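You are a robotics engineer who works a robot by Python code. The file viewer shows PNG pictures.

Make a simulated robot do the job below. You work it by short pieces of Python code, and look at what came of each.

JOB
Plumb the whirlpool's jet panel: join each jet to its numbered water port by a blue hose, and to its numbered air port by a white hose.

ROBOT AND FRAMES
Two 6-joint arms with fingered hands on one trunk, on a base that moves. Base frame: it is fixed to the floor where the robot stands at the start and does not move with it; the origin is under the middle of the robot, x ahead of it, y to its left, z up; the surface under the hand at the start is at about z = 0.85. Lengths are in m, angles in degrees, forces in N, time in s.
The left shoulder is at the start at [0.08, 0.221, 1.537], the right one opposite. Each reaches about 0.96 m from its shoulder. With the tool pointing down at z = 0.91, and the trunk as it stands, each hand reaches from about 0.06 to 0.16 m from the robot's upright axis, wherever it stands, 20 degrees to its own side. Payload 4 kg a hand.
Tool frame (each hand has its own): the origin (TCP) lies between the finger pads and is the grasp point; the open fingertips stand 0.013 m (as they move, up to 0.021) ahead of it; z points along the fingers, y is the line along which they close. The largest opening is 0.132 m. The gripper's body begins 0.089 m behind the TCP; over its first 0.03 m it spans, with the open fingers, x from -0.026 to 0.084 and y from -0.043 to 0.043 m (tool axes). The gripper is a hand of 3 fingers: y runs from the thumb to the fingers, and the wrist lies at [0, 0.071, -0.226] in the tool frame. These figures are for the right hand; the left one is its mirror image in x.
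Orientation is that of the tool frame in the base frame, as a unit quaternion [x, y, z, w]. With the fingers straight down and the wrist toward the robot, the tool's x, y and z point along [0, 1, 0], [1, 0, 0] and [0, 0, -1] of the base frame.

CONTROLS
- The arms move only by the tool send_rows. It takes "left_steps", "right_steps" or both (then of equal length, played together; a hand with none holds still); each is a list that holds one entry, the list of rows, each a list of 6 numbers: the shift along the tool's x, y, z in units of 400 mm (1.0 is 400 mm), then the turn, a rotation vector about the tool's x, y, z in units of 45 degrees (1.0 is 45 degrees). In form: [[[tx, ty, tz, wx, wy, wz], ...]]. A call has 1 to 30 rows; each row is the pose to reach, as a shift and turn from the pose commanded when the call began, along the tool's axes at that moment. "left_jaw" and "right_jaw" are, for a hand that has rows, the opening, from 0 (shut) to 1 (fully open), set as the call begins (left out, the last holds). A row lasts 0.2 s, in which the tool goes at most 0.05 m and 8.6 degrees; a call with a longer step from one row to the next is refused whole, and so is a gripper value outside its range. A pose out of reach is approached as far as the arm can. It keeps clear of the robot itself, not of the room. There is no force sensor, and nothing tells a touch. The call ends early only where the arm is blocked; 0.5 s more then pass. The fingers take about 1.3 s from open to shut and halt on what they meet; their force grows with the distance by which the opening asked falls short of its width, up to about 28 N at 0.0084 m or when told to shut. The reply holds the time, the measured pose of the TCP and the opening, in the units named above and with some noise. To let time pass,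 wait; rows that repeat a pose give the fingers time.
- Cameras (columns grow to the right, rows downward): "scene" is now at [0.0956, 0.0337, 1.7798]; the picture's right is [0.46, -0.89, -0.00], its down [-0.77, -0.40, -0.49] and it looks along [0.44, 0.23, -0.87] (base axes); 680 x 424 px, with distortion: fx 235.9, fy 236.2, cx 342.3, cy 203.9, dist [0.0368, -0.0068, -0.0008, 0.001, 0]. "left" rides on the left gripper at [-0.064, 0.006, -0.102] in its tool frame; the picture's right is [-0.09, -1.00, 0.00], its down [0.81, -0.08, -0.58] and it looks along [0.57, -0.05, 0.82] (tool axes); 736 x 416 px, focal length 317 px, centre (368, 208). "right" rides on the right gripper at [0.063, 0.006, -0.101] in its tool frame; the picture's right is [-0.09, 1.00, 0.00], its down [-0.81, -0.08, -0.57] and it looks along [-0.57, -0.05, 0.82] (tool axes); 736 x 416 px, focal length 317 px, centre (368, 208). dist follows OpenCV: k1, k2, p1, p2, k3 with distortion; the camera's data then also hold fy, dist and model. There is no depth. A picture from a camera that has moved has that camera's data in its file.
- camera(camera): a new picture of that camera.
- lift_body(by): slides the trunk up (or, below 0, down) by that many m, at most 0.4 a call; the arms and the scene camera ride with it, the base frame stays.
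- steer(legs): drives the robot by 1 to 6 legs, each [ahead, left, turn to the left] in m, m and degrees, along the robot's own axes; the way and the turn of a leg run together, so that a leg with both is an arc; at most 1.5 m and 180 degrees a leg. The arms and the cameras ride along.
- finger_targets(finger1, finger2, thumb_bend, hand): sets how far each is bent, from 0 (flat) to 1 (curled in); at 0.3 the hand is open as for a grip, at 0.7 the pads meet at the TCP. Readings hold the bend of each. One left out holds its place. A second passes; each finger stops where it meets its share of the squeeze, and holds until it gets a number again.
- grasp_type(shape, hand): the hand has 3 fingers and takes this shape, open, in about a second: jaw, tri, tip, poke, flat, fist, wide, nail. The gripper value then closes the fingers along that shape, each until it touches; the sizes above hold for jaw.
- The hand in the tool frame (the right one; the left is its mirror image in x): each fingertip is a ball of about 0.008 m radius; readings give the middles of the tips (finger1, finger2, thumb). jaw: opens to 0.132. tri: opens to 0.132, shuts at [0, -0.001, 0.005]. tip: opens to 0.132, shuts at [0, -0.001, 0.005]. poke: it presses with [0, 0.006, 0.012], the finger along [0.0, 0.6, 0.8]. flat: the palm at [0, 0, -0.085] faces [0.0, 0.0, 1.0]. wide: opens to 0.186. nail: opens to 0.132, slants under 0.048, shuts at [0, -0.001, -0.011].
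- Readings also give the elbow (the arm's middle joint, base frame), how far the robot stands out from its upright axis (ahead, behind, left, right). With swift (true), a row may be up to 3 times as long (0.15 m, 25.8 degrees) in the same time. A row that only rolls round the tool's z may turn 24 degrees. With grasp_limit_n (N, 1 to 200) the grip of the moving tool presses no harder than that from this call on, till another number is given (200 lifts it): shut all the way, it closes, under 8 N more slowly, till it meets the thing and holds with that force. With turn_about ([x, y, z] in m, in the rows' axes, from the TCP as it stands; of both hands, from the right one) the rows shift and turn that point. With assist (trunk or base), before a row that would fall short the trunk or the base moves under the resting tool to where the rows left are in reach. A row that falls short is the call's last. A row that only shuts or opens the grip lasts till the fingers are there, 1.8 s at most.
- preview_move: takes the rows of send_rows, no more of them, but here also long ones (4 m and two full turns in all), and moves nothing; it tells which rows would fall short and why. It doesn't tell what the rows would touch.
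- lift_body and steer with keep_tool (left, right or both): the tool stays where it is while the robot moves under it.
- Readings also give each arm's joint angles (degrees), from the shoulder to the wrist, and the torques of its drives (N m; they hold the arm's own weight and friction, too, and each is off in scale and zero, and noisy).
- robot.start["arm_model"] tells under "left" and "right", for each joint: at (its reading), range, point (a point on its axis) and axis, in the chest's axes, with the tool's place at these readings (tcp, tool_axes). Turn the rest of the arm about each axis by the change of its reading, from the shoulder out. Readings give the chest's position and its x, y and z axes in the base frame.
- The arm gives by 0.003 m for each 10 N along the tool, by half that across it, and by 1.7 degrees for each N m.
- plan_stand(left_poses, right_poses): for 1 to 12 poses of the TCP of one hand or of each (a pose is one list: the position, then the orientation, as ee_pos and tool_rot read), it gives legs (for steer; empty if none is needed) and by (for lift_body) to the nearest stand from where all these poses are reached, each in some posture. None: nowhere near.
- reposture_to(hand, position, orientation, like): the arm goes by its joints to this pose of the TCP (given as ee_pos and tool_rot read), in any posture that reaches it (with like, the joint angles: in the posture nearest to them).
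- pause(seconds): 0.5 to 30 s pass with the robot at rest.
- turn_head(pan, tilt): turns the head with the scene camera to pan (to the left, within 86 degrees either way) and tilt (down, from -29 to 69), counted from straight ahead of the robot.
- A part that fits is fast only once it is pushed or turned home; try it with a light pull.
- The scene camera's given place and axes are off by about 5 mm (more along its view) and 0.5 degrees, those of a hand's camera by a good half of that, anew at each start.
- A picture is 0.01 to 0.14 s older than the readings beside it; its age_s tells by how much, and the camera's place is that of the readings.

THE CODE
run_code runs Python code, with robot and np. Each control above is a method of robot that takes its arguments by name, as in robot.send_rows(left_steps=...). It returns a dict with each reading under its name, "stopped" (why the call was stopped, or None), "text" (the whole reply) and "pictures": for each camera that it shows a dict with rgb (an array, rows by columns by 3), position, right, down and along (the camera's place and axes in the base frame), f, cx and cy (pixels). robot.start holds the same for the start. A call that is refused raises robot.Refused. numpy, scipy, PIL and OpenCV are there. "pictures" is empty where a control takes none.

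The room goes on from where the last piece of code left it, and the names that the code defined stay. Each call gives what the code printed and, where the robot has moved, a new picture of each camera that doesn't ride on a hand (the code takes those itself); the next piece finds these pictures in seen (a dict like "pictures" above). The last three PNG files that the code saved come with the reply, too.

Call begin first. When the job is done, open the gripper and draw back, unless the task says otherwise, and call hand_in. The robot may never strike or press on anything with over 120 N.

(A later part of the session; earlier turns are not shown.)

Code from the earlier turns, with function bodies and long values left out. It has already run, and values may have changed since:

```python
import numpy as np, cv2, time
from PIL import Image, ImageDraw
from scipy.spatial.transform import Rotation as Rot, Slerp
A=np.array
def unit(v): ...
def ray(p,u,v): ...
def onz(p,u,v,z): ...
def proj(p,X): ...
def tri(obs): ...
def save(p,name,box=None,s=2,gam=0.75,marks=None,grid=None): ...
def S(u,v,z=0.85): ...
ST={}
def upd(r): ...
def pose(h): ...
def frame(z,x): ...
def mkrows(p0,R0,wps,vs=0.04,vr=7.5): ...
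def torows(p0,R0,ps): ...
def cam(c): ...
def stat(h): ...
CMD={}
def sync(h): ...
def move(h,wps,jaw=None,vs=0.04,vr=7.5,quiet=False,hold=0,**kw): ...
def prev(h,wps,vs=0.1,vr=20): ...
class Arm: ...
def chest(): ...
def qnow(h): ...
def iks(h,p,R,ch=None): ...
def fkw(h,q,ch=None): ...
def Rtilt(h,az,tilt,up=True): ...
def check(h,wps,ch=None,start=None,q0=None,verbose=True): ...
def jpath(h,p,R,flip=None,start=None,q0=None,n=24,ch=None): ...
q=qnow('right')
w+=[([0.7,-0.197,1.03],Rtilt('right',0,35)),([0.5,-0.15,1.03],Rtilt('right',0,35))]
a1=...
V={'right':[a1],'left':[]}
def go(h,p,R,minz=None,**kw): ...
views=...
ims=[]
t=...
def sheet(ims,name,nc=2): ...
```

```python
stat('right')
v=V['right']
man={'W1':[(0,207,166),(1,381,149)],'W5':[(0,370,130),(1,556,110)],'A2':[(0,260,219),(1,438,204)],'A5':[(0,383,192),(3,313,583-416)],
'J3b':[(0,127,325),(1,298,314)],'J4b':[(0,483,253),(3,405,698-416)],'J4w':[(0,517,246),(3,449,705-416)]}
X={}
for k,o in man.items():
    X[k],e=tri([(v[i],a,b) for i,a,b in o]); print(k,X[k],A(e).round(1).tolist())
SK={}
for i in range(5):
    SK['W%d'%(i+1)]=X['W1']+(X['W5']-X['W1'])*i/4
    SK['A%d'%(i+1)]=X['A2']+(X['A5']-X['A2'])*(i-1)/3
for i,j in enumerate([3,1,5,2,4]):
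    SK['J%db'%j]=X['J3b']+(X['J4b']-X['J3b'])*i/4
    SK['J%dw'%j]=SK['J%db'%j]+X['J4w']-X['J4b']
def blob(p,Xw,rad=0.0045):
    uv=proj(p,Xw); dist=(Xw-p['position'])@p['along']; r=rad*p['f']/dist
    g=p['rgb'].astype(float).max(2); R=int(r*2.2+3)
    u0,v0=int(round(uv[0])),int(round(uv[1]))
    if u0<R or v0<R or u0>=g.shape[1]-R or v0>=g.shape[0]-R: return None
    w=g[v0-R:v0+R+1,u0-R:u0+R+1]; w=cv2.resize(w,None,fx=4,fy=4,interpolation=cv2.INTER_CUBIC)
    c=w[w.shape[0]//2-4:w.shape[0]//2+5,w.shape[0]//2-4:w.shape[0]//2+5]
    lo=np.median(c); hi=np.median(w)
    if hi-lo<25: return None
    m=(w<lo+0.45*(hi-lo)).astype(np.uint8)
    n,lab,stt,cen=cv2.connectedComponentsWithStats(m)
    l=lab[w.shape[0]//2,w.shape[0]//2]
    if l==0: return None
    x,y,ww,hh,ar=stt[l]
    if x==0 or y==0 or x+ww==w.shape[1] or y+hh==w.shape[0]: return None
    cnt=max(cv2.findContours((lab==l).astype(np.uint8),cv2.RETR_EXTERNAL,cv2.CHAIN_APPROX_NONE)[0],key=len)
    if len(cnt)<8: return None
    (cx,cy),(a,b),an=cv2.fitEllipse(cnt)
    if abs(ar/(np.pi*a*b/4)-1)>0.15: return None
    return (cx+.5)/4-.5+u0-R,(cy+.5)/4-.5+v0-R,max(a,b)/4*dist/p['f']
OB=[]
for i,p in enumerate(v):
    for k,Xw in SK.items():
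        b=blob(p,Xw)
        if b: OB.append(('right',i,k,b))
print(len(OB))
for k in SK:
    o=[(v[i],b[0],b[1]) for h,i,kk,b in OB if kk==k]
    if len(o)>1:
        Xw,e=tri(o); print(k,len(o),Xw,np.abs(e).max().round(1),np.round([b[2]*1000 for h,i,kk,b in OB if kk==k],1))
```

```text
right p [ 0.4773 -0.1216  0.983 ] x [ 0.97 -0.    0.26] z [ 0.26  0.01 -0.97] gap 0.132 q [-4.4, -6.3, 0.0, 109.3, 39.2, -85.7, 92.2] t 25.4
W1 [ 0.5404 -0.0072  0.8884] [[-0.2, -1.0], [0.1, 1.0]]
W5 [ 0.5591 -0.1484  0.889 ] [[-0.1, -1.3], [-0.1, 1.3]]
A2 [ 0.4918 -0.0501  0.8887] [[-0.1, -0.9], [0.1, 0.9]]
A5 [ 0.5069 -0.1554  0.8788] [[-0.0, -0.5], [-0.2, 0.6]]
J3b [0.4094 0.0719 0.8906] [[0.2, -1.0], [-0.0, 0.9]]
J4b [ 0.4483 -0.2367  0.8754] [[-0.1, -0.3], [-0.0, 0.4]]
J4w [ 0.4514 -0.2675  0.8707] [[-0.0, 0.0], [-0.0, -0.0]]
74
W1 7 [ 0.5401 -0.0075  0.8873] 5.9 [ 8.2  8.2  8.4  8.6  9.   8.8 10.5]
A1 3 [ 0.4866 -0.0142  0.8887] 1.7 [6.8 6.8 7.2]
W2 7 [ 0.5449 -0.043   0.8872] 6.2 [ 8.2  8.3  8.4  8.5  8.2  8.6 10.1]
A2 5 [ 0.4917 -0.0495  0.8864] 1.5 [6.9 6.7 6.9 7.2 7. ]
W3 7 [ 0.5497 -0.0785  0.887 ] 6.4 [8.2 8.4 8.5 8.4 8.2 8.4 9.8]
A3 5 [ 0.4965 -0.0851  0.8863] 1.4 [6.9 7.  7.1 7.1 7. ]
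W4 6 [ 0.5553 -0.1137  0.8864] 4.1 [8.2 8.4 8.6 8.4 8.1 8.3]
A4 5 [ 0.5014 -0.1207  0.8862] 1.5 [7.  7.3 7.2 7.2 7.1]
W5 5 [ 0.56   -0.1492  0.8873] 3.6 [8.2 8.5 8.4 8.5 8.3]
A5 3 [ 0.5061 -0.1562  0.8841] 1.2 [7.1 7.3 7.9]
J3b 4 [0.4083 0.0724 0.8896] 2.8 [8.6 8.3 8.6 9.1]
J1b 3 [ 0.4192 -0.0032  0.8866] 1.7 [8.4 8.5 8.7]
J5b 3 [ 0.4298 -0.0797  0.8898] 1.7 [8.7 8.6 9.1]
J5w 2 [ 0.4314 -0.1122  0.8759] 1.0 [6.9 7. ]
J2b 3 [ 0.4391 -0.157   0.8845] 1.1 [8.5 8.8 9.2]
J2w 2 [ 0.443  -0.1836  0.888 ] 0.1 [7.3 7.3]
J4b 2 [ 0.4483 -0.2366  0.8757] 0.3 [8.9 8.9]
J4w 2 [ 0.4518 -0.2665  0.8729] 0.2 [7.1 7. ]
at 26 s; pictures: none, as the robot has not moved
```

```python
from scipy.optimize import least_squares
CAL={'right':np.zeros(7),'left':np.zeros(7)}
def corr(p,c):
    q=dict(p); B=np.stack([p['right'],p['down'],p['along']],1); B=Rot.from_matrix(B).as_matrix()
    q['position']=A(p['position'])+B@c[:3]; B2=B@Rot.from_rotvec(c[3:6]).as_matrix()
    q['right'],q['down'],q['along']=B2.T; q['f']=p['f']*(1+c[6]); return q
def model(m):
    x0,y0,th,zw,za,zj,sp,dA,sA,dJ,sJ,jp,jw=m
    e1=A([np.sin(th),-np.cos(th),0]);e2=A([np.cos(th),np.sin(th),0]);o=A([x0,y0,0]);Z=A([0,0,1.])
    S={}
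    for i in range(5):
        S['W%d'%(i+1)]=o+e1*sp*i+Z*zw; S['A%d'%(i+1)]=o+e1*(sp*i+sA)-e2*dA+Z*za
    for i,j in enumerate([3,1,5,2,4]):
        S['J%db'%j]=o+e1*(jp*i+sJ)-e2*dJ+Z*zj; S['J%dw'%j]=S['J%db'%j]+e1*jw
    return S
m0=A([0.54,-0.0075,0.133,0.887,0.887,0.887,0.036,0.054,0,0.12,-0.096,0.078,0.028])
def res(x):
    S=model(x[:13]); cs={'right':x[13:20],'left':x[20:27]}; P={}
    r=[]
    for h,i,k,b in OB:
        if (h,i) not in P: P[h,i]=corr(V[h][i],cs[h])
        r+=list(proj(P[h,i],S[k])-b[:2])
    pr=A([.004]*3+[.008]*3+[.003])
    return np.r_[r,0.3*x[13:20]/pr,0.3*x[20:27]/pr]
sol=least_squares(res,np.r_[m0,np.zeros(14)],loss='soft_l1',x_scale=0.001)
print(sol.x[:13],sol.x[13:20]); r=res(sol.x)[:-14].reshape(-1,2); print(r.std())
for i in range(len(v)):
    rr=A([r[n] for n,o in enumerate(OB) if o[1]==i]); print(i,len(rr),rr.mean(0),rr.std(0), v[i]['tR'].inv().apply(v[i]['position']-v[i]['tp']), v[i]['tR'].inv().apply(v[i]['along']))
```

```text
[ 0.5426 -0.005   0.1277  0.8961  0.8967  0.8966  0.0358  0.0537 -0.0002  0.1196 -0.0976  0.0776  0.0283] [-0.0047 -0.0011 -0.0128  0.0016  0.0044  0.0067  0.0147]
0.6552536613756471
0 13 [ 1.4068 -0.247 ] [0.2985 0.2052] [ 0.0627  0.0056 -0.1026] [-0.5732 -0.0531  0.8177]
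1 13 [-0.1338  0.4946] [0.1476 0.1032] [ 0.0635  0.0065 -0.1015] [-0.5737 -0.0554  0.8172]
2 13 [ 0.0677 -0.3287] [0.4168 0.2385] [ 0.065   0.0067 -0.1022] [-0.5736 -0.0532  0.8175]
3 13 [-0.2181  0.1493] [0.2438 0.1462] [ 0.0639  0.0066 -0.1009] [-0.5752 -0.0529  0.8163]
4 5 [-0.5071 -0.4383] [0.1356 0.1442] [ 0.0639  0.0061 -0.1008] [-0.5699 -0.0537  0.8199]
5 13 [0.0626 0.1828] [0.2758 0.226 ] [ 0.0656  0.0057 -0.1009] [-0.573  -0.0519  0.8178]
6 4 [-2.2229 -0.15  ] [0.3682 0.2355] [ 0.0629  0.0074 -0.1013] [-0.5727 -0.0521  0.8181]
at 26 s; pictures: none, as the robot has not moved
```

```python
L=[]
for i in range(10):
    robot.pause(seconds=0.5)
    q=cam('right'); b=blob(q,SK['A3'])
    L.append(np.r_[q['position'],q['along'],q['tp'],q['tR'].as_rotvec(),b[:2] if b else (0,0),ST['robot x, y, heading']])
L=A(L); print(L); print(L.std(0)*1000); print(CMD['right'][0],CMD['right'][1].as_rotvec()); print(ST['text'])
```

```text
[[ 0.5123 -0.1296  1.097  -0.3443  0.0575 -0.9371  0.4773 -0.1216  0.983  -3.1094 -0.     -0.4043  0.      0.     -0.0017  0.0013  0.1   ]
 [ 0.5122 -0.1296  1.097  -0.3443  0.0575 -0.9371  0.4773 -0.1216  0.983  -3.1094 -0.     -0.4043  0.      0.     -0.0017  0.0013  0.1   ]
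 [ 0.5122 -0.1296  1.097  -0.3444  0.0575 -0.9371  0.4773 -0.1216  0.983  -3.1094 -0.     -0.4043  0.      0.     -0.0017  0.0013  0.1   ]
 [ 0.5122 -0.1297  1.097  -0.3443  0.0575 -0.9371  0.4773 -0.1216  0.983  -3.1094 -0.     -0.4043  0.      0.     -0.0017  0.0013  0.1   ]
 [ 0.5122 -0.1296  1.097  -0.3443  0.0575 -0.9371  0.4773 -0.1216  0.983  -3.1094 -0.     -0.4043  0.      0.     -0.0017  0.0013  0.1   ]
 [ 0.5122 -0.1296  1.097  -0.3443  0.0575 -0.9371  0.4773 -0.1216  0.983  -3.1094 -0.     -0.4043  0.      0.     -0.0017  0.0013  0.1   ]
 [ 0.5122 -0.1296  1.097  -0.3443  0.0575 -0.9371  0.4773 -0.1216  0.983  -3.1094 -0.     -0.4043  0.      0.     -0.0017  0.0013  0.1   ]
 [ 0.5122 -0.1297  1.097  -0.3443  0.0575 -0.9371  0.4773 -0.1216  0.983  -3.1094 -0.     -0.4043  0.      0.     -0.0017  0.0013  0.1   ]
 [ 0.5122 -0.1296  1.097  -0.3443  0.0575 -0.9371  0.4773 -0.1216  0.983  -3.1094 -0.     -0.4043  0.      0.     -0.0017  0.0013  0.1   ]
 [ 0.5122 -0.1297  1.097  -0.3444  0.0575 -0.9371  0.4773 -0.1216  0.983  -3.1094 -0.     -0.4043  0.      0.     -0.0017  0.0013  0.1   ]]
[0.03   0.0458 0.     0.04   0.     0.     0.     0.     0.     0.     0.     0.     0.     0.     0.     0.     0.    ]
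[ 0.48 -0.12  0.98] [3.1147 0.     0.4101]
taken
at 31 s; pictures: scene
```

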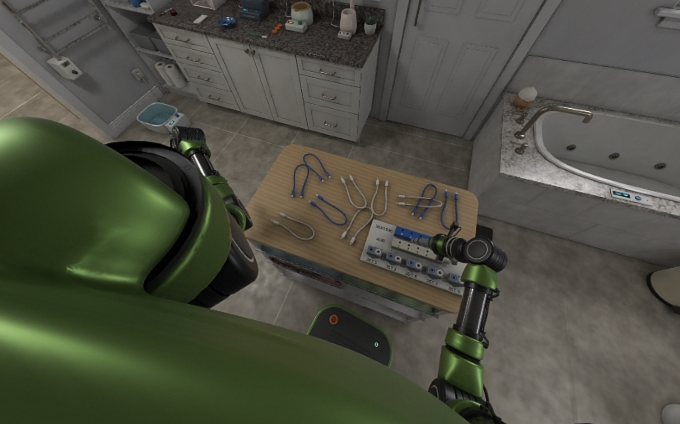

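```python
L=[]
for i in range(8):
    upd(robot.pause(seconds=0.5))
    q=cam('right')
    L.append(np.r_[q['tp'],q['tR'].as_rotvec(),q['tR'].inv().apply(q['position']-q['tp']),q['tR'].inv().apply(q['along']),ST['robot x, y, heading']])
L=A(L); print(L); print(L.mean(0)); print(L.std(0)*1000); print(CMD['right'][0],CMD['right'][1].as_rotvec())
print(q['position'],v[6]['position'],q['along'],v[6]['along'])
S=model(sol.x[:13])
pc=corr(q,sol.x[13:20])
save(q,'a',marks=[proj(pc,X) for X in S.values()])
```

```text
[[ 0.4773 -0.1215  0.9831 -3.1094 -0.     -0.4043  0.0629  0.0075 -0.1012 -0.5726 -0.0522  0.8182 -0.0017  0.0013  0.1   ]
 [ 0.4773 -0.1215  0.9831 -3.1094 -0.     -0.4043  0.0629  0.0075 -0.1012 -0.5726 -0.0522  0.8182 -0.0017  0.0013  0.1   ]
 [ 0.4773 -0.1215  0.9831 -3.1094 -0.     -0.4043  0.0629  0.0074 -0.1012 -0.5726 -0.0522  0.8182 -0.0017  0.0013  0.1   ]
 [ 0.4773 -0.1215  0.9831 -3.1094 -0.     -0.4043  0.0629  0.0074 -0.1012 -0.5727 -0.0522  0.8182 -0.0017  0.0013  0.1   ]
 [ 0.4773 -0.1215  0.9831 -3.1094 -0.     -0.4043  0.0629  0.0074 -0.1012 -0.5727 -0.0522  0.8182 -0.0017  0.0013  0.1   ]
 [ 0.4773 -0.1215  0.9831 -3.1094 -0.     -0.4043  0.0629  0.0074 -0.1012 -0.5726 -0.0522  0.8182 -0.0017  0.0013  0.1   ]
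 [ 0.4773 -0.1215  0.9831 -3.1094 -0.     -0.4043  0.0629  0.0074 -0.1012 -0.5726 -0.0522  0.8182 -0.0017  0.0013  0.1   ]
 [ 0.4773 -0.1215  0.9831 -3.1094 -0.     -0.4043  0.0629  0.0075 -0.1012 -0.5726 -0.0522  0.8182 -0.0017  0.0013  0.1   ]]
[ 0.4773 -0.1215  0.9831 -3.1094  0.     -0.4043  0.0629  0.0075 -0.1012 -0.5726 -0.0522  0.8182 -0.0017  0.0013  0.1   ]
[0.     0.     0.     0.     0.     0.     0.     0.0484 0.0003 0.0419 0.     0.0111 0.     0.     0.    ]
[ 0.48 -0.12  0.98] [3.1147 0.     0.4101]
[ 0.5122 -0.1297  1.097 ] [ 0.5122 -0.1297  1.097 ] [-0.3443  0.0575 -0.9371] [-0.3445  0.0574 -0.937 ]
at 35 s; pictures: scene, a.png
```

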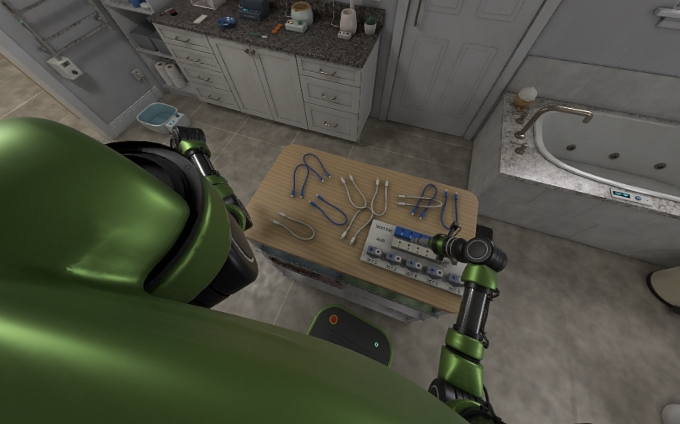

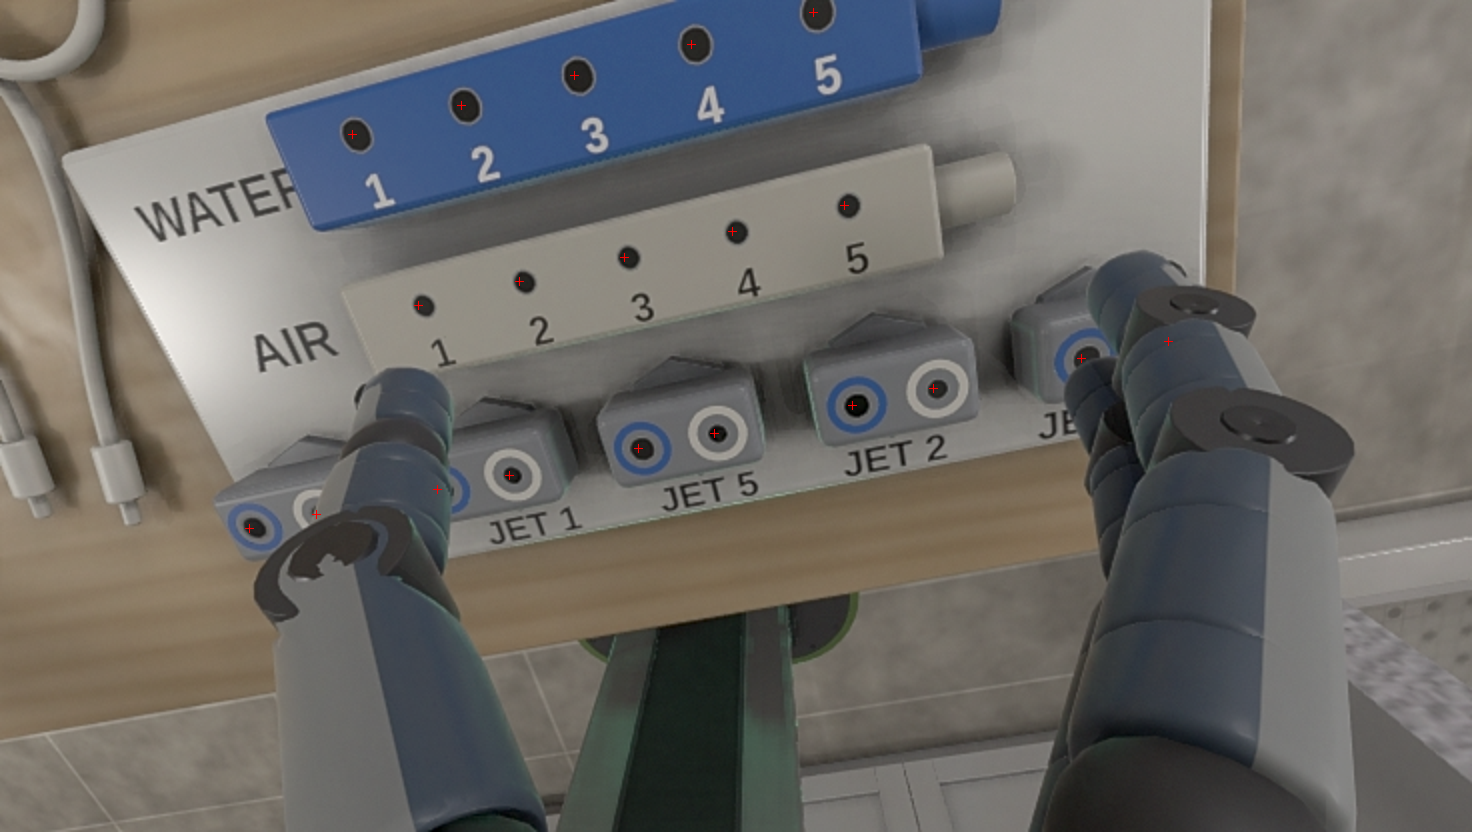

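```python
v[6]=q
MOUNT={'right':(A([0.0635,0.0063,-0.1013]),None)}
def tb(p): 
    return p['tR'].inv().as_matrix()@np.stack([p['right'],p['down'],p['along']],1)
MR=Rot.from_matrix([tb(p) for p in v]).mean()
print(MR.as_matrix())
def fromtool(p):
    q=dict(p); q['position']=p['tp']+p['tR'].apply(MOUNT['right'][0]); B=(p['tR']*MR).as_matrix(); q['right'],q['down'],q['along']=B.T; return q
def redo(S,h,c):
    O=[]
    for i,p in enumerate(V[h]):
        pc=corr(p,c)
        for k,Xw in S.items():
            b=blob(pc,Xw)
            if b and np.linalg.norm(proj(pc,Xw)-b[:2])<4: O.append((h,i,k,b))
    return O
OB=redo(S,'right',sol.x[13:20]); print(len(OB))
for name,VV in (('cam',v),('tool',[fromtool(p) for p in v])):
  for fw in (0.003,1e-5):
    def res(x):
        S=model(x[:13]); P=[corr(p,x[13:20]) for p in VV]
        r=[proj(P[i],S[k])-b[:2] for h,i,k,b in OB]
        return np.r_[np.ravel(r),0.3*x[13:20]/A([.004]*3+[.008]*3+[fw])]
    so=least_squares(res,sol.x[:20],loss='soft_l1',x_scale=0.001)
    r=res(so.x)[:-7].reshape(-1,2); print(name,so.x[:13],so.x[13:20],r.std())
    print([A([r[n] for n,o in enumerate(OB) if o[1]==i]).mean(0).round(1).tolist() for i in range(7)])
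# independent pose of each view from the panel model
S=model(sol.x[:13])
for i,p in enumerate(v):
    o=[(k,b) for h,ii,k,b in OB if ii==i]
    f=lambda c: np.ravel([proj(corr(p,np.r_[c,0]),S[k])-b[:2] for k,b in o])
    s2=least_squares(f,np.zeros(6),x_scale=.001); print(i,len(o),s2.x*1000,f(s2.x).std())
```

```text
[[-0.093  -0.8142 -0.573 ]
 [ 0.9957 -0.0763 -0.0532]
 [-0.0004 -0.5755  0.8178]]
109
cam [ 0.5426 -0.005   0.1283  0.8962  0.8965  0.8971  0.0358  0.0538  0.0001  0.1194 -0.0976  0.0776  0.0279] [-0.0045 -0.0013 -0.0121  0.0012  0.0035  0.0059  0.0121] 0.7973709873866391
[[1.7, -0.2], [-0.0, 0.7], [0.2, -0.3], [0.1, 0.2], [-0.4, -0.4], [0.1, 0.1], [-2.1, -0.2]]
cam [ 0.5425 -0.005   0.1284  0.8964  0.8966  0.8972  0.0358  0.0538  0.      0.1194 -0.0977  0.0777  0.0279] [-0.0044 -0.0011 -0.0096  0.0023  0.0031  0.0058  0.    ] 0.8164304285893348
[[1.8, -0.1], [-0.1, 0.7], [0.3, -0.3], [0.1, 0.2], [-0.4, -0.4], [0.1, 0.1], [-2.1, -0.2]]
tool [ 0.543  -0.0041  0.1269  0.8934  0.894   0.8948  0.0357  0.0537 -0.0001  0.1191 -0.0975  0.0774  0.0278] [-0.0055 -0.0051 -0.0138 -0.0127  0.0034  0.0083  0.0315] 0.7813718113983786
[[0.4, 1.3], [-0.5, 0.1], [0.8, -0.4], [0.2, 0.2], [-1.2, -0.8], [-0.1, 0.1], [-0.4, -0.5]]
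tool [ 0.5429 -0.0042  0.1266  0.8942  0.8943  0.8951  0.0357  0.0536 -0.0001  0.1189 -0.0977  0.0774  0.0278] [-0.0056 -0.0043 -0.0073 -0.0092  0.0036  0.0083  0.    ] 0.869049168506905
[[0.6, 1.5], [-0.9, 0.2], [1.0, -0.5], [0.2, 0.2], [-1.1, -0.9], [-0.1, 0.2], [-0.4, -0.5]]
0 17 [-2.6161 -0.5813 -9.3425  3.8579  1.8791  7.2602] 0.16556295503366628
1 17 [-3.4541 -0.181  -8.9041  3.52   -0.1236  7.0787] 0.15294308001069173
2 17 [-3.7256 -0.721  -8.9161  4.7013  1.0209  5.6328] 0.20369729831022787
3 15 [-4.3628 -0.7445 -9.3663  2.631   2.5771  6.1423] 0.21440028851589313
4 11 [-5.5353 -2.1108 -9.6196 -1.1163  5.9443  5.677 ] 0.12710343529840204
5 17 [-4.611   0.0858 -9.0839  5.9588  4.3115  6.6073] 0.19798755625126657
6 15 [-5.5763 -1.3726 -9.8293  1.0484  2.0353  6.5649] 0.19342492049242094
at 35 s; pictures: none, as the robot has not moved
```

```python
CAL['right']=A([-0.0042,-0.0008,-0.0093,0.003,0.0025,0.0064,0]); PM=sol.x[:13].copy(); SK=model(PM)
go('right',[0.68,-0.02,0.93],Rtilt('right',0,35)); upd(robot.pause(seconds=0.5))
b1=cam('right'); save(b1,'a',box=(200,80,540,330),s=4,grid=20)
go('right',[0.64,-0.02,0.92],Rtilt('right',0,60)); upd(robot.pause(seconds=0.5))
b2=cam('right'); save(b2,'b',box=(200,80,540,330),s=4,grid=20)
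```

```text
right p [ 0.6774 -0.0201  0.9332] x [ 0.82 -0.    0.57] z [ 0.57  0.   -0.82] gap 0.132 q [-15.3, 17.1, 0.0, 67.6, 41.8, -49.5, 74.7] t 36.9
   err mm [-2.6 -0.1  3.2] deg [ 0.2  0.3 -0.2]
right p [ 0.6388 -0.02    0.9231] x [ 0.5  -0.    0.87] z [ 0.87  0.   -0.5 ] gap 0.132 q [-19.3, 4.1, 0.0, 70.1, 70.7, -24.6, 31.6] t 38.8
   err mm [-1.2  0.   3.1] deg [0.1 0.1 0.2]
at 39 s; pictures: scene, a.png, b.png
```

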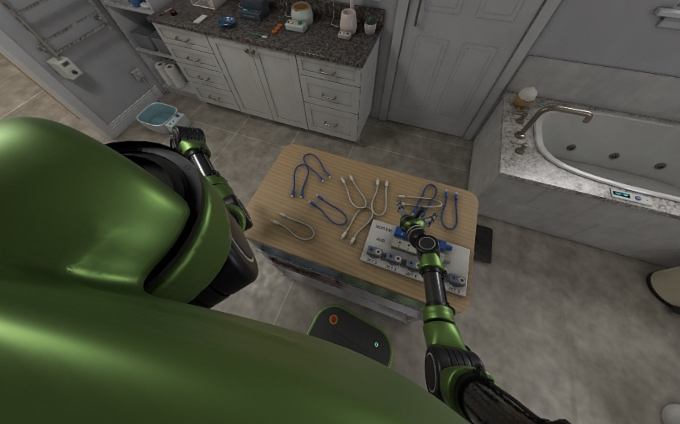

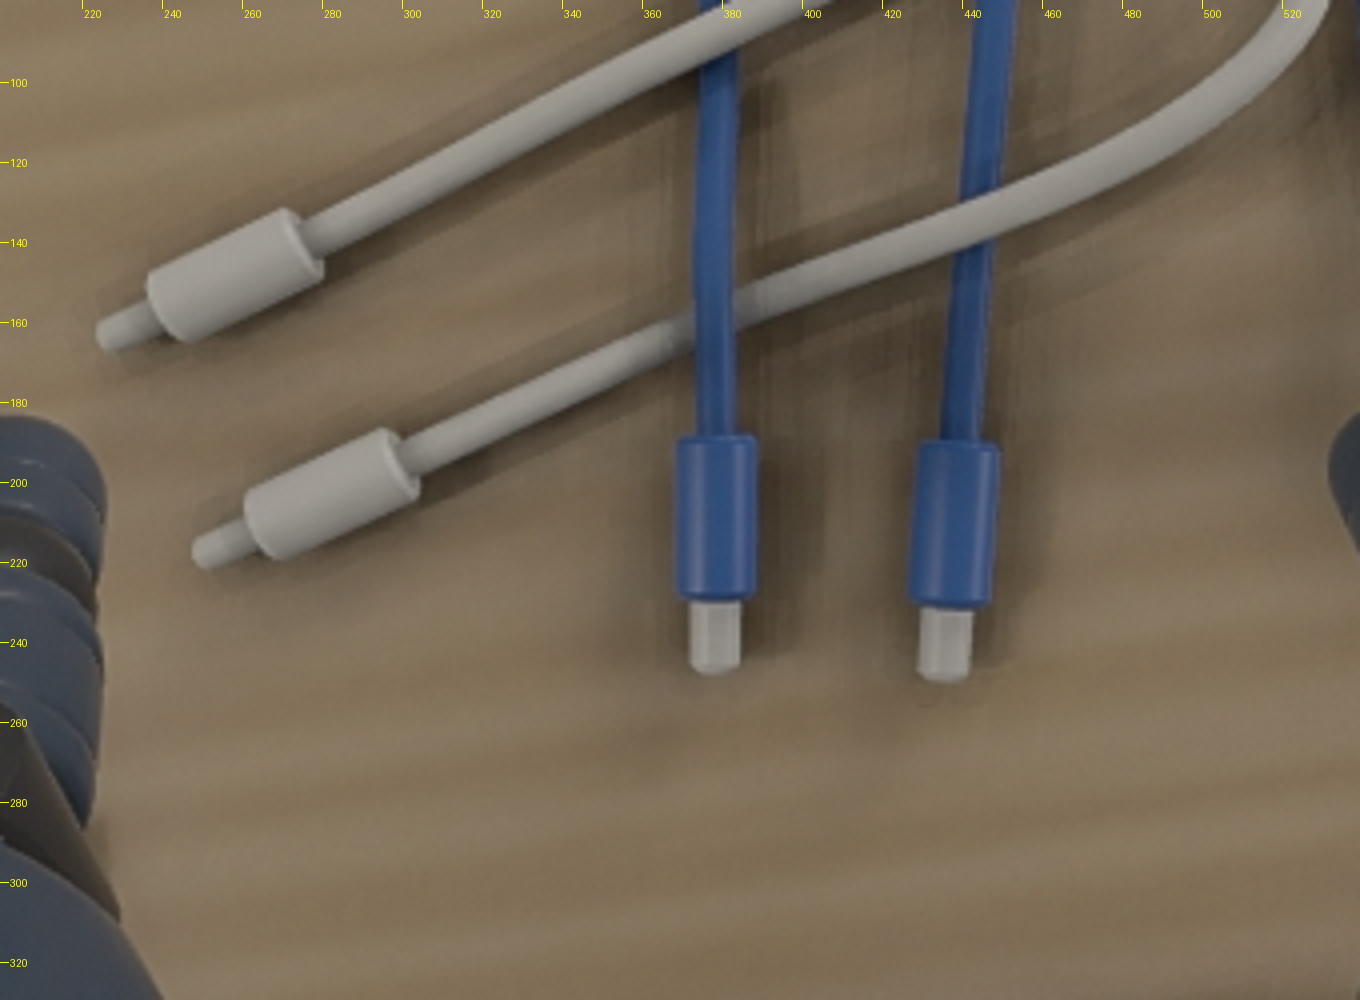

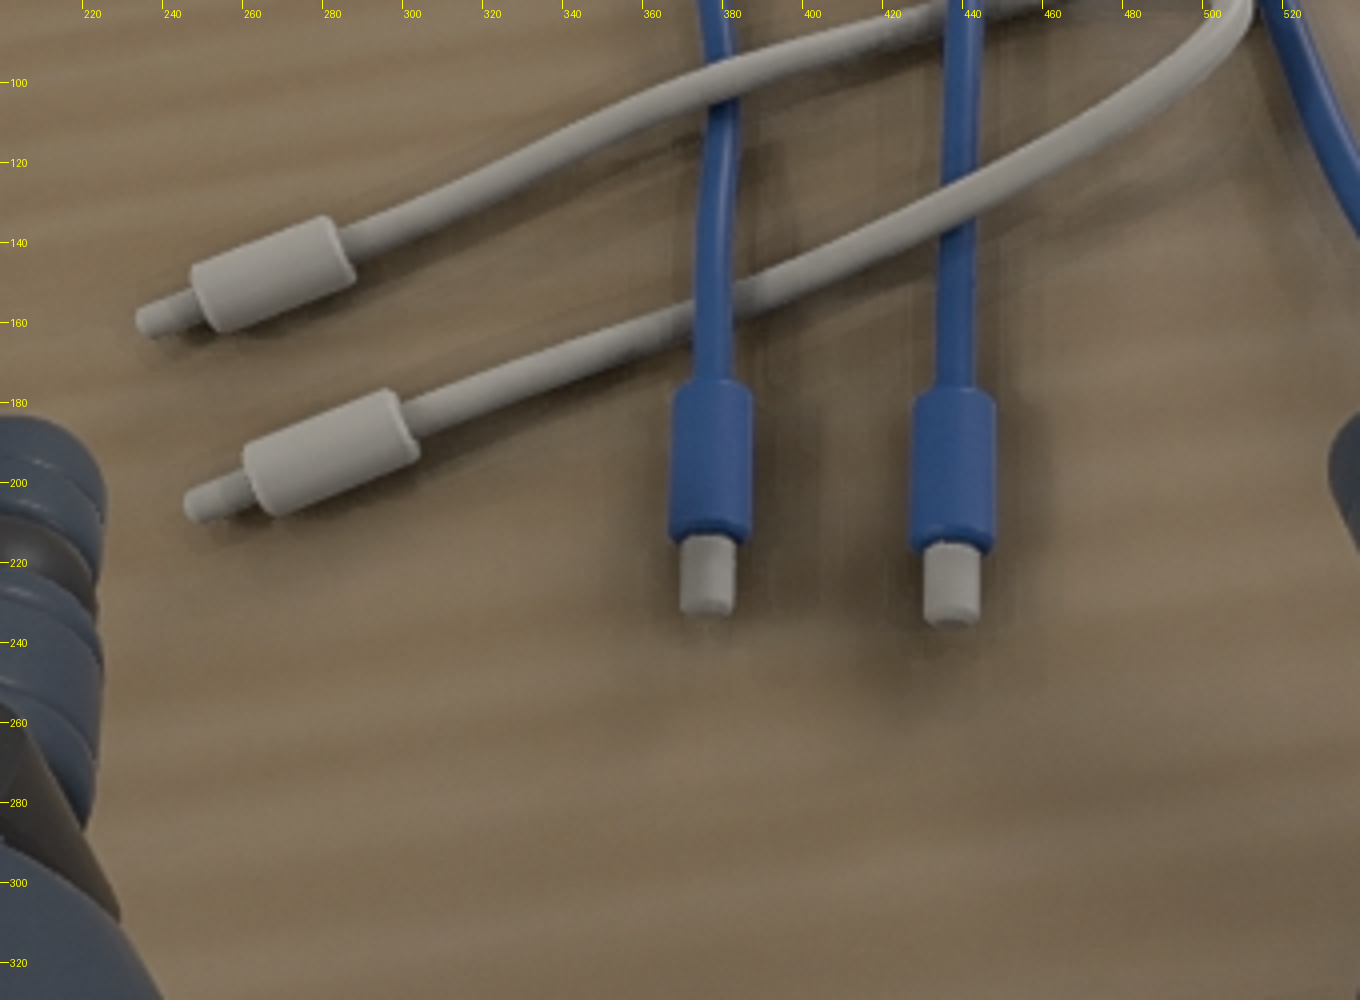

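```python
c1,c2=corr(b1,CAL['right']),corr(b2,CAL['right'])
U=lambda x,y:(200+x/4-.5,80+y/4-.5)
for n,(u1,u2) in dict(btip=((714,672),(706,607)),bfront=((715,599),(710,535)),bback=((717,436),(712,385)),wtip=((195,555),(187,510)),wfront=((258,527),(255,483)),wback=((404,462),(403,422))).items():
    print(n,*tri([(c1,*U(*u1)),(c2,*U(*u2))]))
go('right',[0.64,-0.02,0.96],Rtilt('right',0,60))
ims=[]
for sh in ['tip','tri','nail','jaw']:
    upd(robot.grasp_type(shape=sh,hand='right')); print(sh,ST['right_finger_gap'],ST['right_bend'],ST['right_fingertips'])
    for j in (0.25,0.09):
        move('right',CMD['right'],jaw=j,hold=5,quiet=True); print('  ',j,ST['right_finger_gap'],ST['right_bend'],ST['right_fingertips'])
    ims.append(save(cam('right'),None,s=1))
sheet(ims,'a')
```

```text
btip [ 0.6477 -0.0164  0.8579] [array([ 1.5093, -0.1375]), array([-1.6064,  0.1208])]
bfront [ 0.6594 -0.0176  0.8581] [array([ 1.6819, -0.1477]), array([-1.7444,  0.1314])]
bback [ 0.6854 -0.0199  0.8594] [array([ 1.3267, -0.1242]), array([-1.3015,  0.1129])]
wtip [0.6735 0.0689 0.8542] [array([ 1.3409, -0.247 ]), array([-1.376,  0.   ])]
wfront [0.6772 0.0575 0.8546] [array([ 1.4357, -0.242 ]), array([-1.457 ,  0.0029])]
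wback [0.6858 0.0321 0.8556] [array([ 0.9386, -0.1355]), array([-0.932 ,  0.0223])]
right p [ 0.639  -0.0199  0.9638] x [ 0.5  -0.01  0.86] z [ 0.86  0.   -0.5 ] gap 0.132 q [-19.5, 2.0, 0.0, 79.7, 56.6, -27.6, 47.5] t 40.1
   err mm [-1.   0.1  3.8] deg [ 0.3  0.2 -0.1]
tip 0.132 [0.3, 0.3, 0.3] [[0.0111, 0.0739, 0.0053], [-0.0114, 0.0736, 0.0047], [0.0003, -0.0746, 0.0041]]
   0.25 0.0326 [0.6, 0.6, 0.6] [[0.0119, 0.0239, 0.005], [-0.0127, 0.0245, 0.0055], [-0.0011, -0.0254, 0.0038]]
   0.09 0.0115 [0.67, 0.67, 0.67] [[0.0124, 0.0143, 0.0049], [-0.0121, 0.0138, 0.0055], [-0.0004, -0.0145, 0.0038]]
tri 0.1293 [0.32, 0.32, 0.31] [[0.0118, 0.0704, 0.0059], [-0.0116, 0.0714, 0.0059], [-0.0001, -0.0723, 0.0052]]
   0.25 0.0335 [0.61, 0.61, 0.6] [[0.0113, 0.0235, 0.0048], [-0.0123, 0.0242, 0.0053], [-0.0003, -0.0248, 0.0046]]
   0.09 0.0115 [0.67, 0.67, 0.67] [[0.012, 0.0142, 0.0046], [-0.0121, 0.0136, 0.0045], [-0.0007, -0.0149, 0.0043]]
nail 0.1322 [0.31, 0.31, 0.29] [[0.0116, 0.0719, 0.0056], [-0.0116, 0.0718, 0.0055], [0.0002, -0.0743, 0.0045]]
   0.25 0.033 [0.65, 0.65, 0.48] [[0.0128, 0.0238, -0.0114], [-0.0115, 0.0246, -0.011], [0.0, -0.025, -0.012]]
   0.09 0.0119 [0.72, 0.72, 0.53] [[0.0118, 0.0141, -0.0108], [-0.0114, 0.0132, -0.0107], [0.0004, -0.0153, -0.0117]]
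jaw 0.1313 [0.31, 0.31, 0.3] [[0.0112, 0.0722, 0.006], [-0.0112, 0.0713, 0.0063], [0.0002, -0.0745, 0.005]]
   0.25 0.0341 [0.6, 0.6, 0.6] [[0.0126, 0.0246, 0.0053], [-0.0118, 0.0243, 0.0047], [-0.0003, -0.0249, 0.0043]]
   0.09 0.0109 [0.67, 0.67, 0.67] [[0.0124, 0.0131, 0.0053], [-0.0124, 0.0128, 0.0046], [-0.0004, -0.0149, 0.0041]]
at 65 s; pictures: scene, a.png
```

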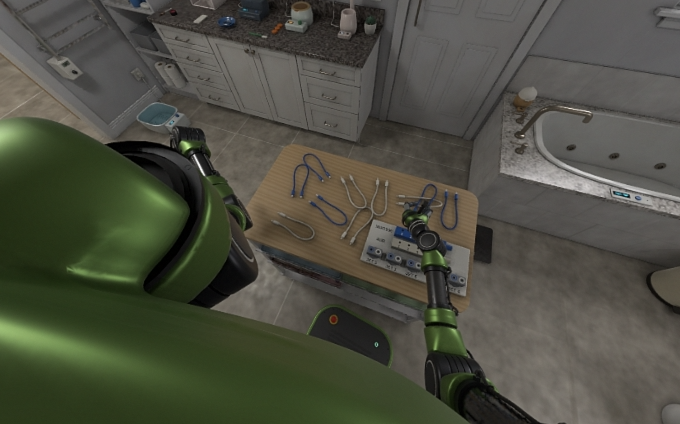

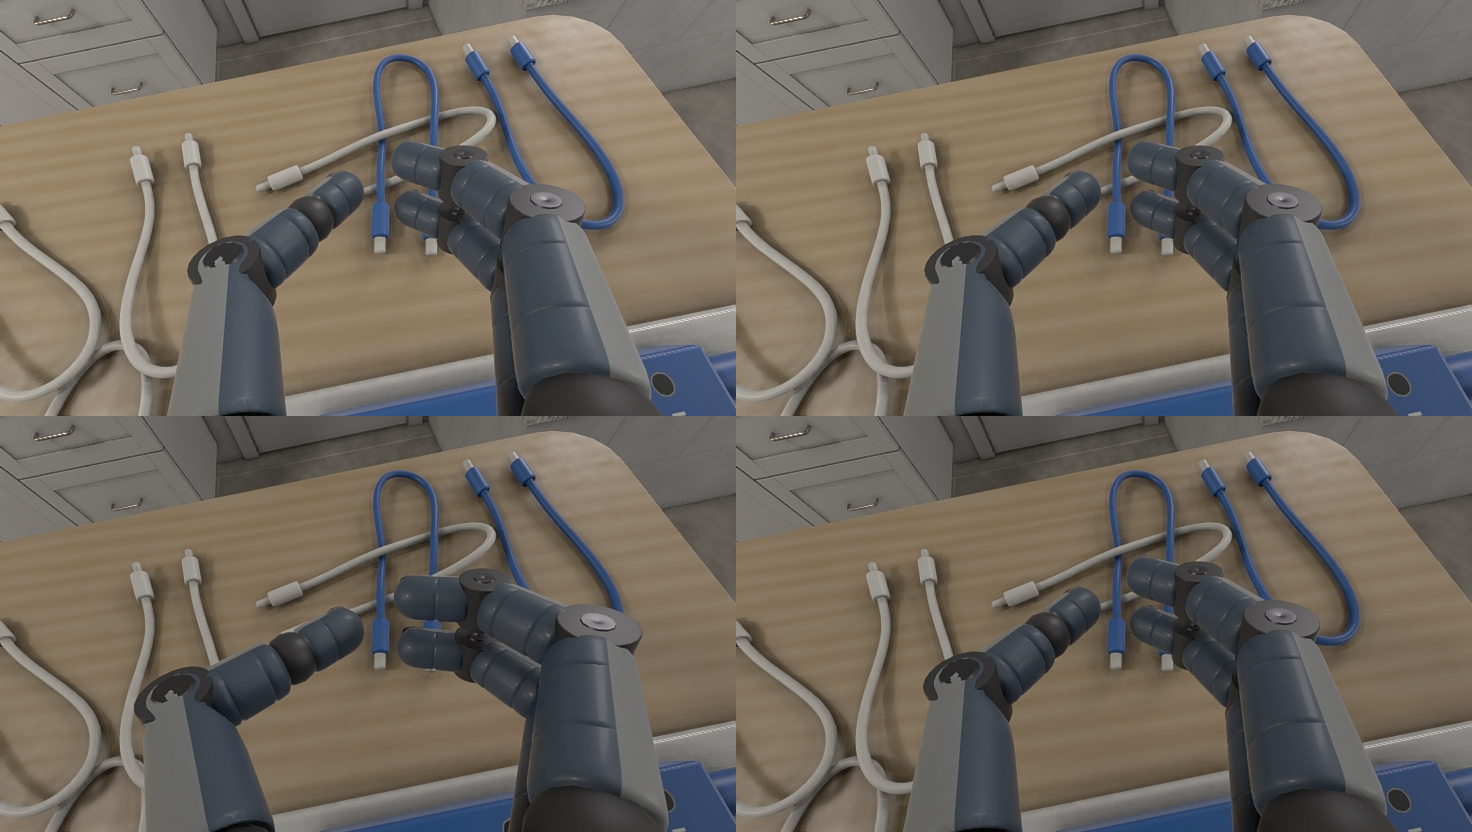

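```python
move('right',CMD['right'],jaw=1,hold=2,quiet=True)
go('right',[0.62,-0.33,1.03],Rtilt('right',0,50))
q=qnow('left'); w=[]
for k in range(1,6):
    qq=q.copy(); qq[4]+=5*k; qq[1]-=1.5*k; qq[2]+=3*k; w.append(fkw('left',qq))
print(w[-1][0]); 
w2,q1=jpath('left',[0.5,0.42,1.05],Rtilt('left',0,35),start=w[-1],q0=qq); print(q1,min(x[0][2] for x in w2))
w+=w2
check('left',w)
if min(x[0][2] for x in w)>0.97:
    move('left',w); upd(robot.pause(seconds=0.5)); l1=cam('left'); save(l1,'a',grid=50)
```

```text
right p [ 0.6172 -0.3323  1.0323] x [ 0.64 -0.    0.77] z [ 0.77 -0.   -0.64] gap 0.1311 q [26.8, 3.6, 0.0, 94.8, 58.2, -80.6, 43.4] t 68.5
   err mm [-2.8 -2.3  2.3] deg [ 0.1 -0.2 -0.2]
[0.3295 0.7959 1.0382]
[  42.9117    3.4355  104.6115   53.9418 -107.7831   51.8181] 1.0328612970524127
check margin 6 maxstep 3 end [  43.    3.  105.   54. -108.   52.]
left p [0.501  0.4183 1.0495] x [-0.82  0.   -0.57] z [ 0.57  0.   -0.82] gap 0.1318 q [42.8, 3.0, 0.0, 105.3, 53.8, -107.8, 51.9] t 75.7
   err mm [ 1.  -1.7 -0.5] deg [0.1 0.1 0. ]
at 76 s; pictures: scene, a.png
```

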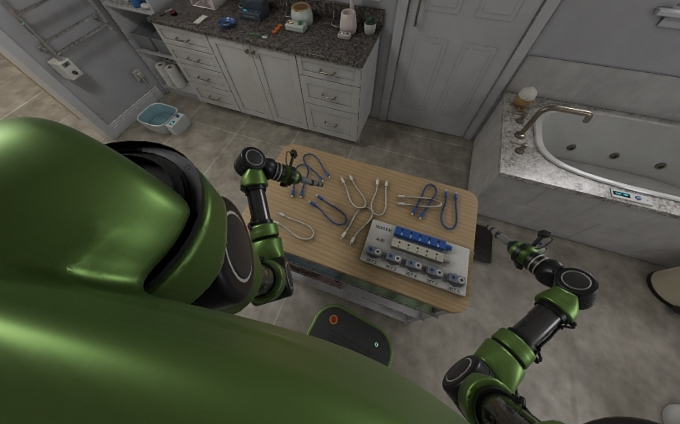

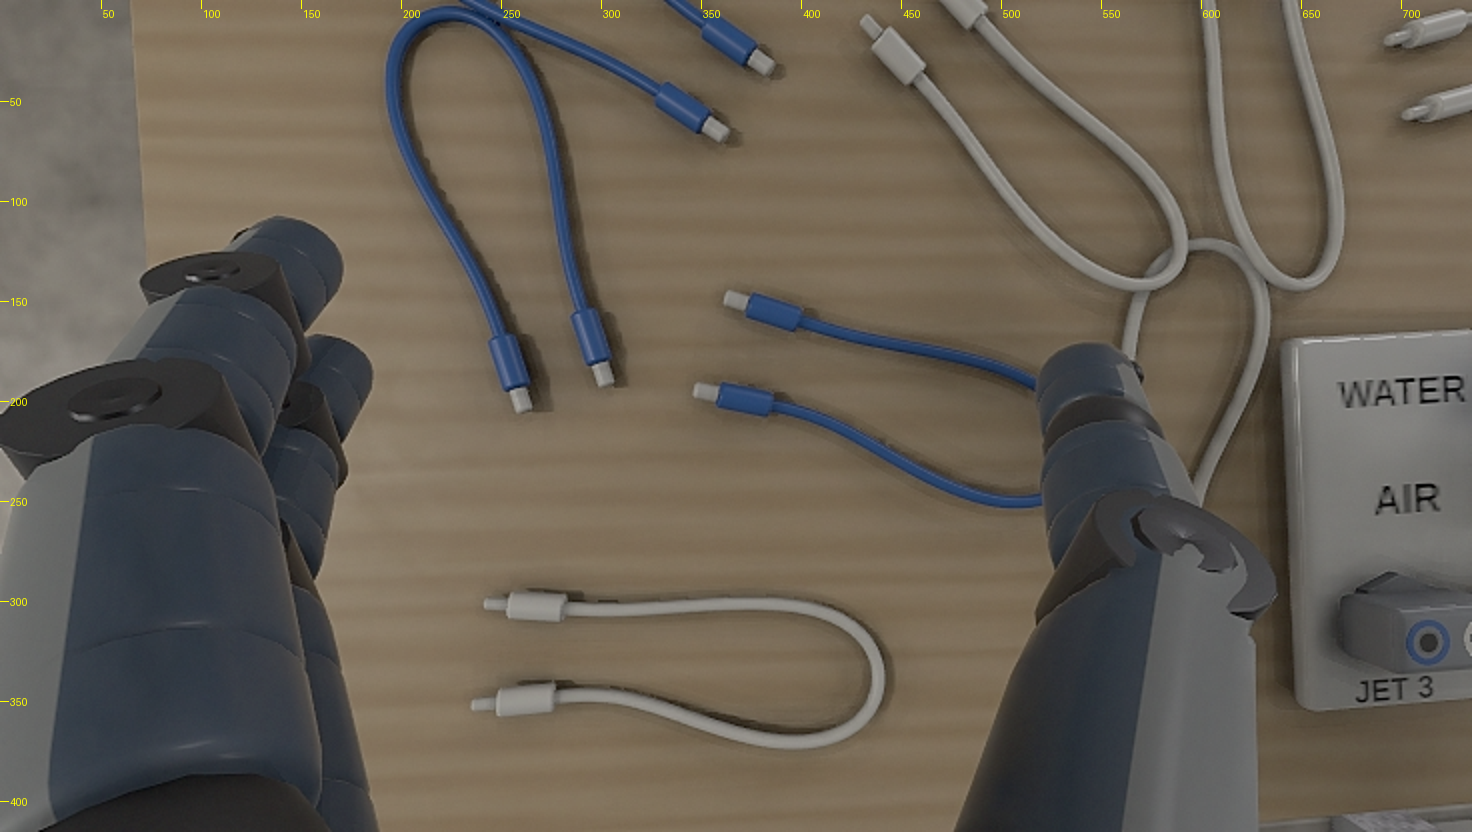

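```python
def pnp(p,c0,S=None,tol=5,minn=4):
    S=S or SK; c=A(c0,float).copy()
    for it in range(2):
        pc=corr(p,c); o=[]
        for k,Xw in S.items():
            if (Xw-pc['position'])@pc['along']<0.05: continue
            b=blob(pc,Xw)
            if b and np.linalg.norm(proj(pc,Xw)-b[:2])<tol: o.append((k,b))
        if len(o)<minn: return c,o,None
        f=lambda d: np.r_[np.ravel([proj(corr(p,np.r_[d,0]),S[k])-b[:2] for k,b in o]),0.25*(d-c0[:6])/A([.003]*3+[.005]*3)]
        s2=least_squares(f,c[:6],x_scale=.001,loss='soft_l1',f_scale=0.5); c=np.r_[s2.x,0]; tol=2.5
    return c,o,f(s2.x)[:-6].std()
ims=[]
for P,az,t in [([0.5,0.05,1.03],0,35),([0.5,-0.08,1.0],20,35),([0.5,-0.03,0.98],-25,35),([0.52,-0.05,1.0],0,60),([0.5,-0.03,0.98],60,45),([0.48,-0.03,1.0],0,15)]:
    go('left',P,Rtilt('left',az,t),quiet=True); upd(robot.pause(seconds=0.5))
    V['left'].append(cam('left')); ims.append(save(V['left'][-1],None,s=1,marks=[proj(V['left'][-1],X) for X in SK.values()]))
sheet(ims,'a')
```

```text
cartesian bad -7.950989392637609 178.88103989788704
cartesian bad -12.722492377098092 174.5435905750981
at 99 s; pictures: scene, a.png
```

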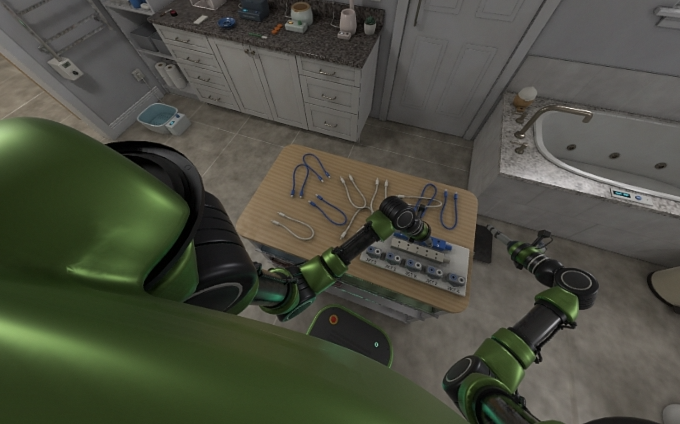

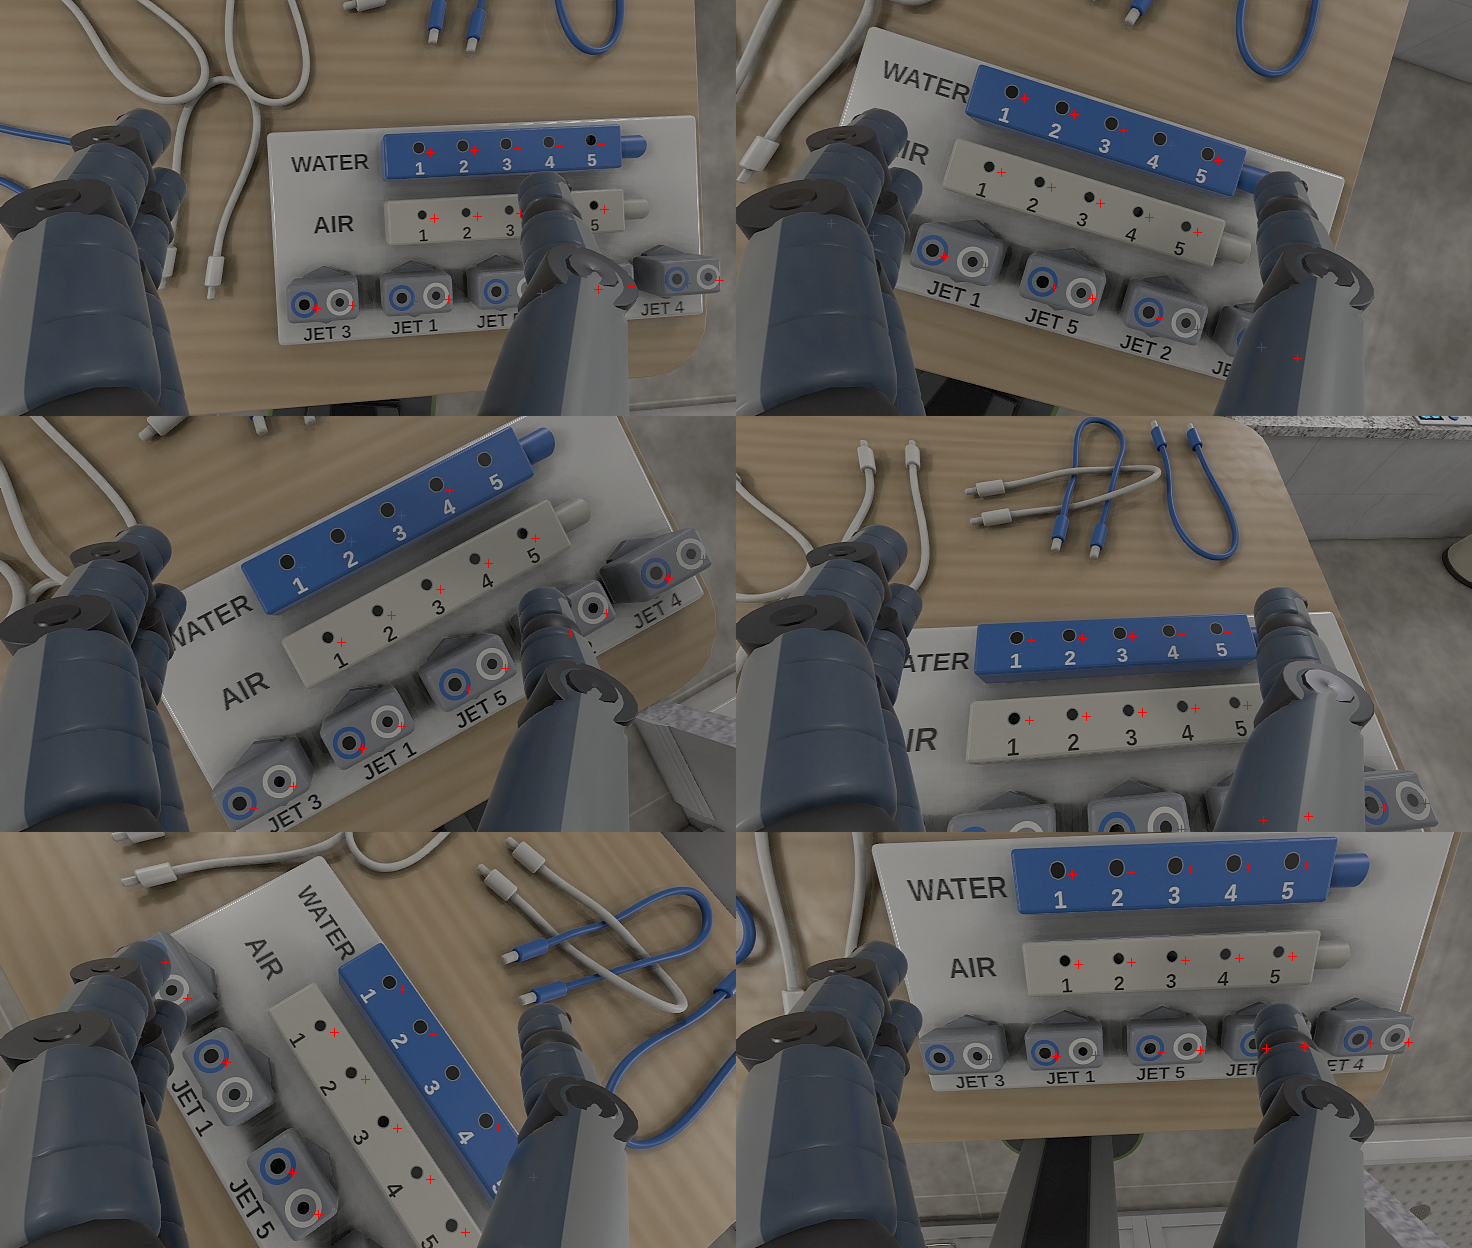

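```python
c0=A([0.007,0.002,0,0,0.012,0,0])
OB=[]
for h,cc in(('left',c0),('right',CAL['right'])):
  for i,p in enumerate(V[h]):
    c,o,e=pnp(p,cc); print(h,i,len(o),c*1000,e); OB+=[(h,i,k,b) for k,b in o]
def res(x):
    S=model(x[:13]); cs={'right':x[13:20],'left':x[20:27]}; P={}
    r=[]
    for h,i,k,b in OB:
        if (h,i) not in P: P[h,i]=corr(V[h][i],cs[h])
        r+=list(proj(P[h,i],S[k])-b[:2])
    pr=A([.004]*3+[.008]*3+[1e-5])
    return np.r_[r,1*x[13:20]/pr,1*x[20:27]/pr]
sol=least_squares(res,np.r_[PM,CAL['right'],c0],loss='soft_l1',x_scale=0.001)
print(sol.x[:13],sol.x[13:20],sol.x[20:]); r=res(sol.x)[:-14].reshape(-1,2); print(r.std())
for h in V:
  print([A([r[n] for n,o in enumerate(OB) if o[:2]==(h,i)]).mean(0).round(1).tolist() for i in range(len(V[h]))])
```

```text
left 0 16 [ 9.3706  1.8266  1.442  -4.8097  1.6829  0.8362  0.    ] 0.14603374100997607
left 1 16 [ 7.4362  3.0979  0.8186 -5.1018  3.1287  2.7398  0.    ] 0.17721868222589357
left 2 19 [ 8.3756  1.9544  0.5925 -5.9096  2.3898  0.8751  0.    ] 0.18479259224921535
left 3 12 [ 7.648   1.7849  2.6847 -1.7737  7.2222  2.0217  0.    ] 0.16376300219329828
left 4 14 [ 8.0542  3.3212  1.4311 -5.4172  2.7237  0.6149  0.    ] 0.21022879027964012
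left 5 19 [ 8.6407  1.1625 -0.5396 -6.4835  0.9937  2.8288  0.    ] 0.29979287678033156
right 0 17 [-2.7604 -0.7871 -9.379   3.1165  2.385   7.2712  0.    ] 0.16707333209812944
right 1 17 [-3.5081 -0.2851 -8.9054  3.1599  0.0395  7.1709  0.    ] 0.15330715440235235
right 2 17 [-3.7782 -0.837  -8.9183  4.2023  1.2314  5.731   0.    ] 0.20459228654754347
right 3 15 [-4.3544 -0.8178 -9.3781  2.2993  2.5591  6.1563  0.    ] 0.2145787304751292
right 4 11 [-5.1774 -1.5934 -9.7026  1.1041  4.4955  5.945   0.    ] 0.1306010479978734
right 5 17 [-4.7448 -0.0854 -9.0958  5.189   4.906   6.5902  0.    ] 0.19918377151575298
right 6 15 [-5.578  -1.3275 -9.8267  1.2241  2.0138  6.6728  0.    ] 0.19379305978136732
[ 0.5424 -0.0042  0.1286  0.8963  0.8962  0.8968  0.036   0.054   0.      0.1198 -0.0976  0.0778  0.028 ] [-0.0043 -0.0004 -0.0098  0.0036  0.0014  0.0059  0.    ] [ 0.008   0.0048 -0.0003  0.0055  0.0018 -0.0003 -0.    ]
0.8789316148859521
[[1.9, -0.2], [-0.4, 0.7], [0.1, -0.1], [0.2, 0.0], [-0.6, -0.6], [0.5, 0.3], [-2.1, -0.3]]
[[0.4, 0.1], [-0.7, 1.2], [0.0, 0.2], [0.3, -2.5], [-0.1, 0.4], [0.3, -0.7]]
at 99 s; pictures: none, as the robot has not moved
```

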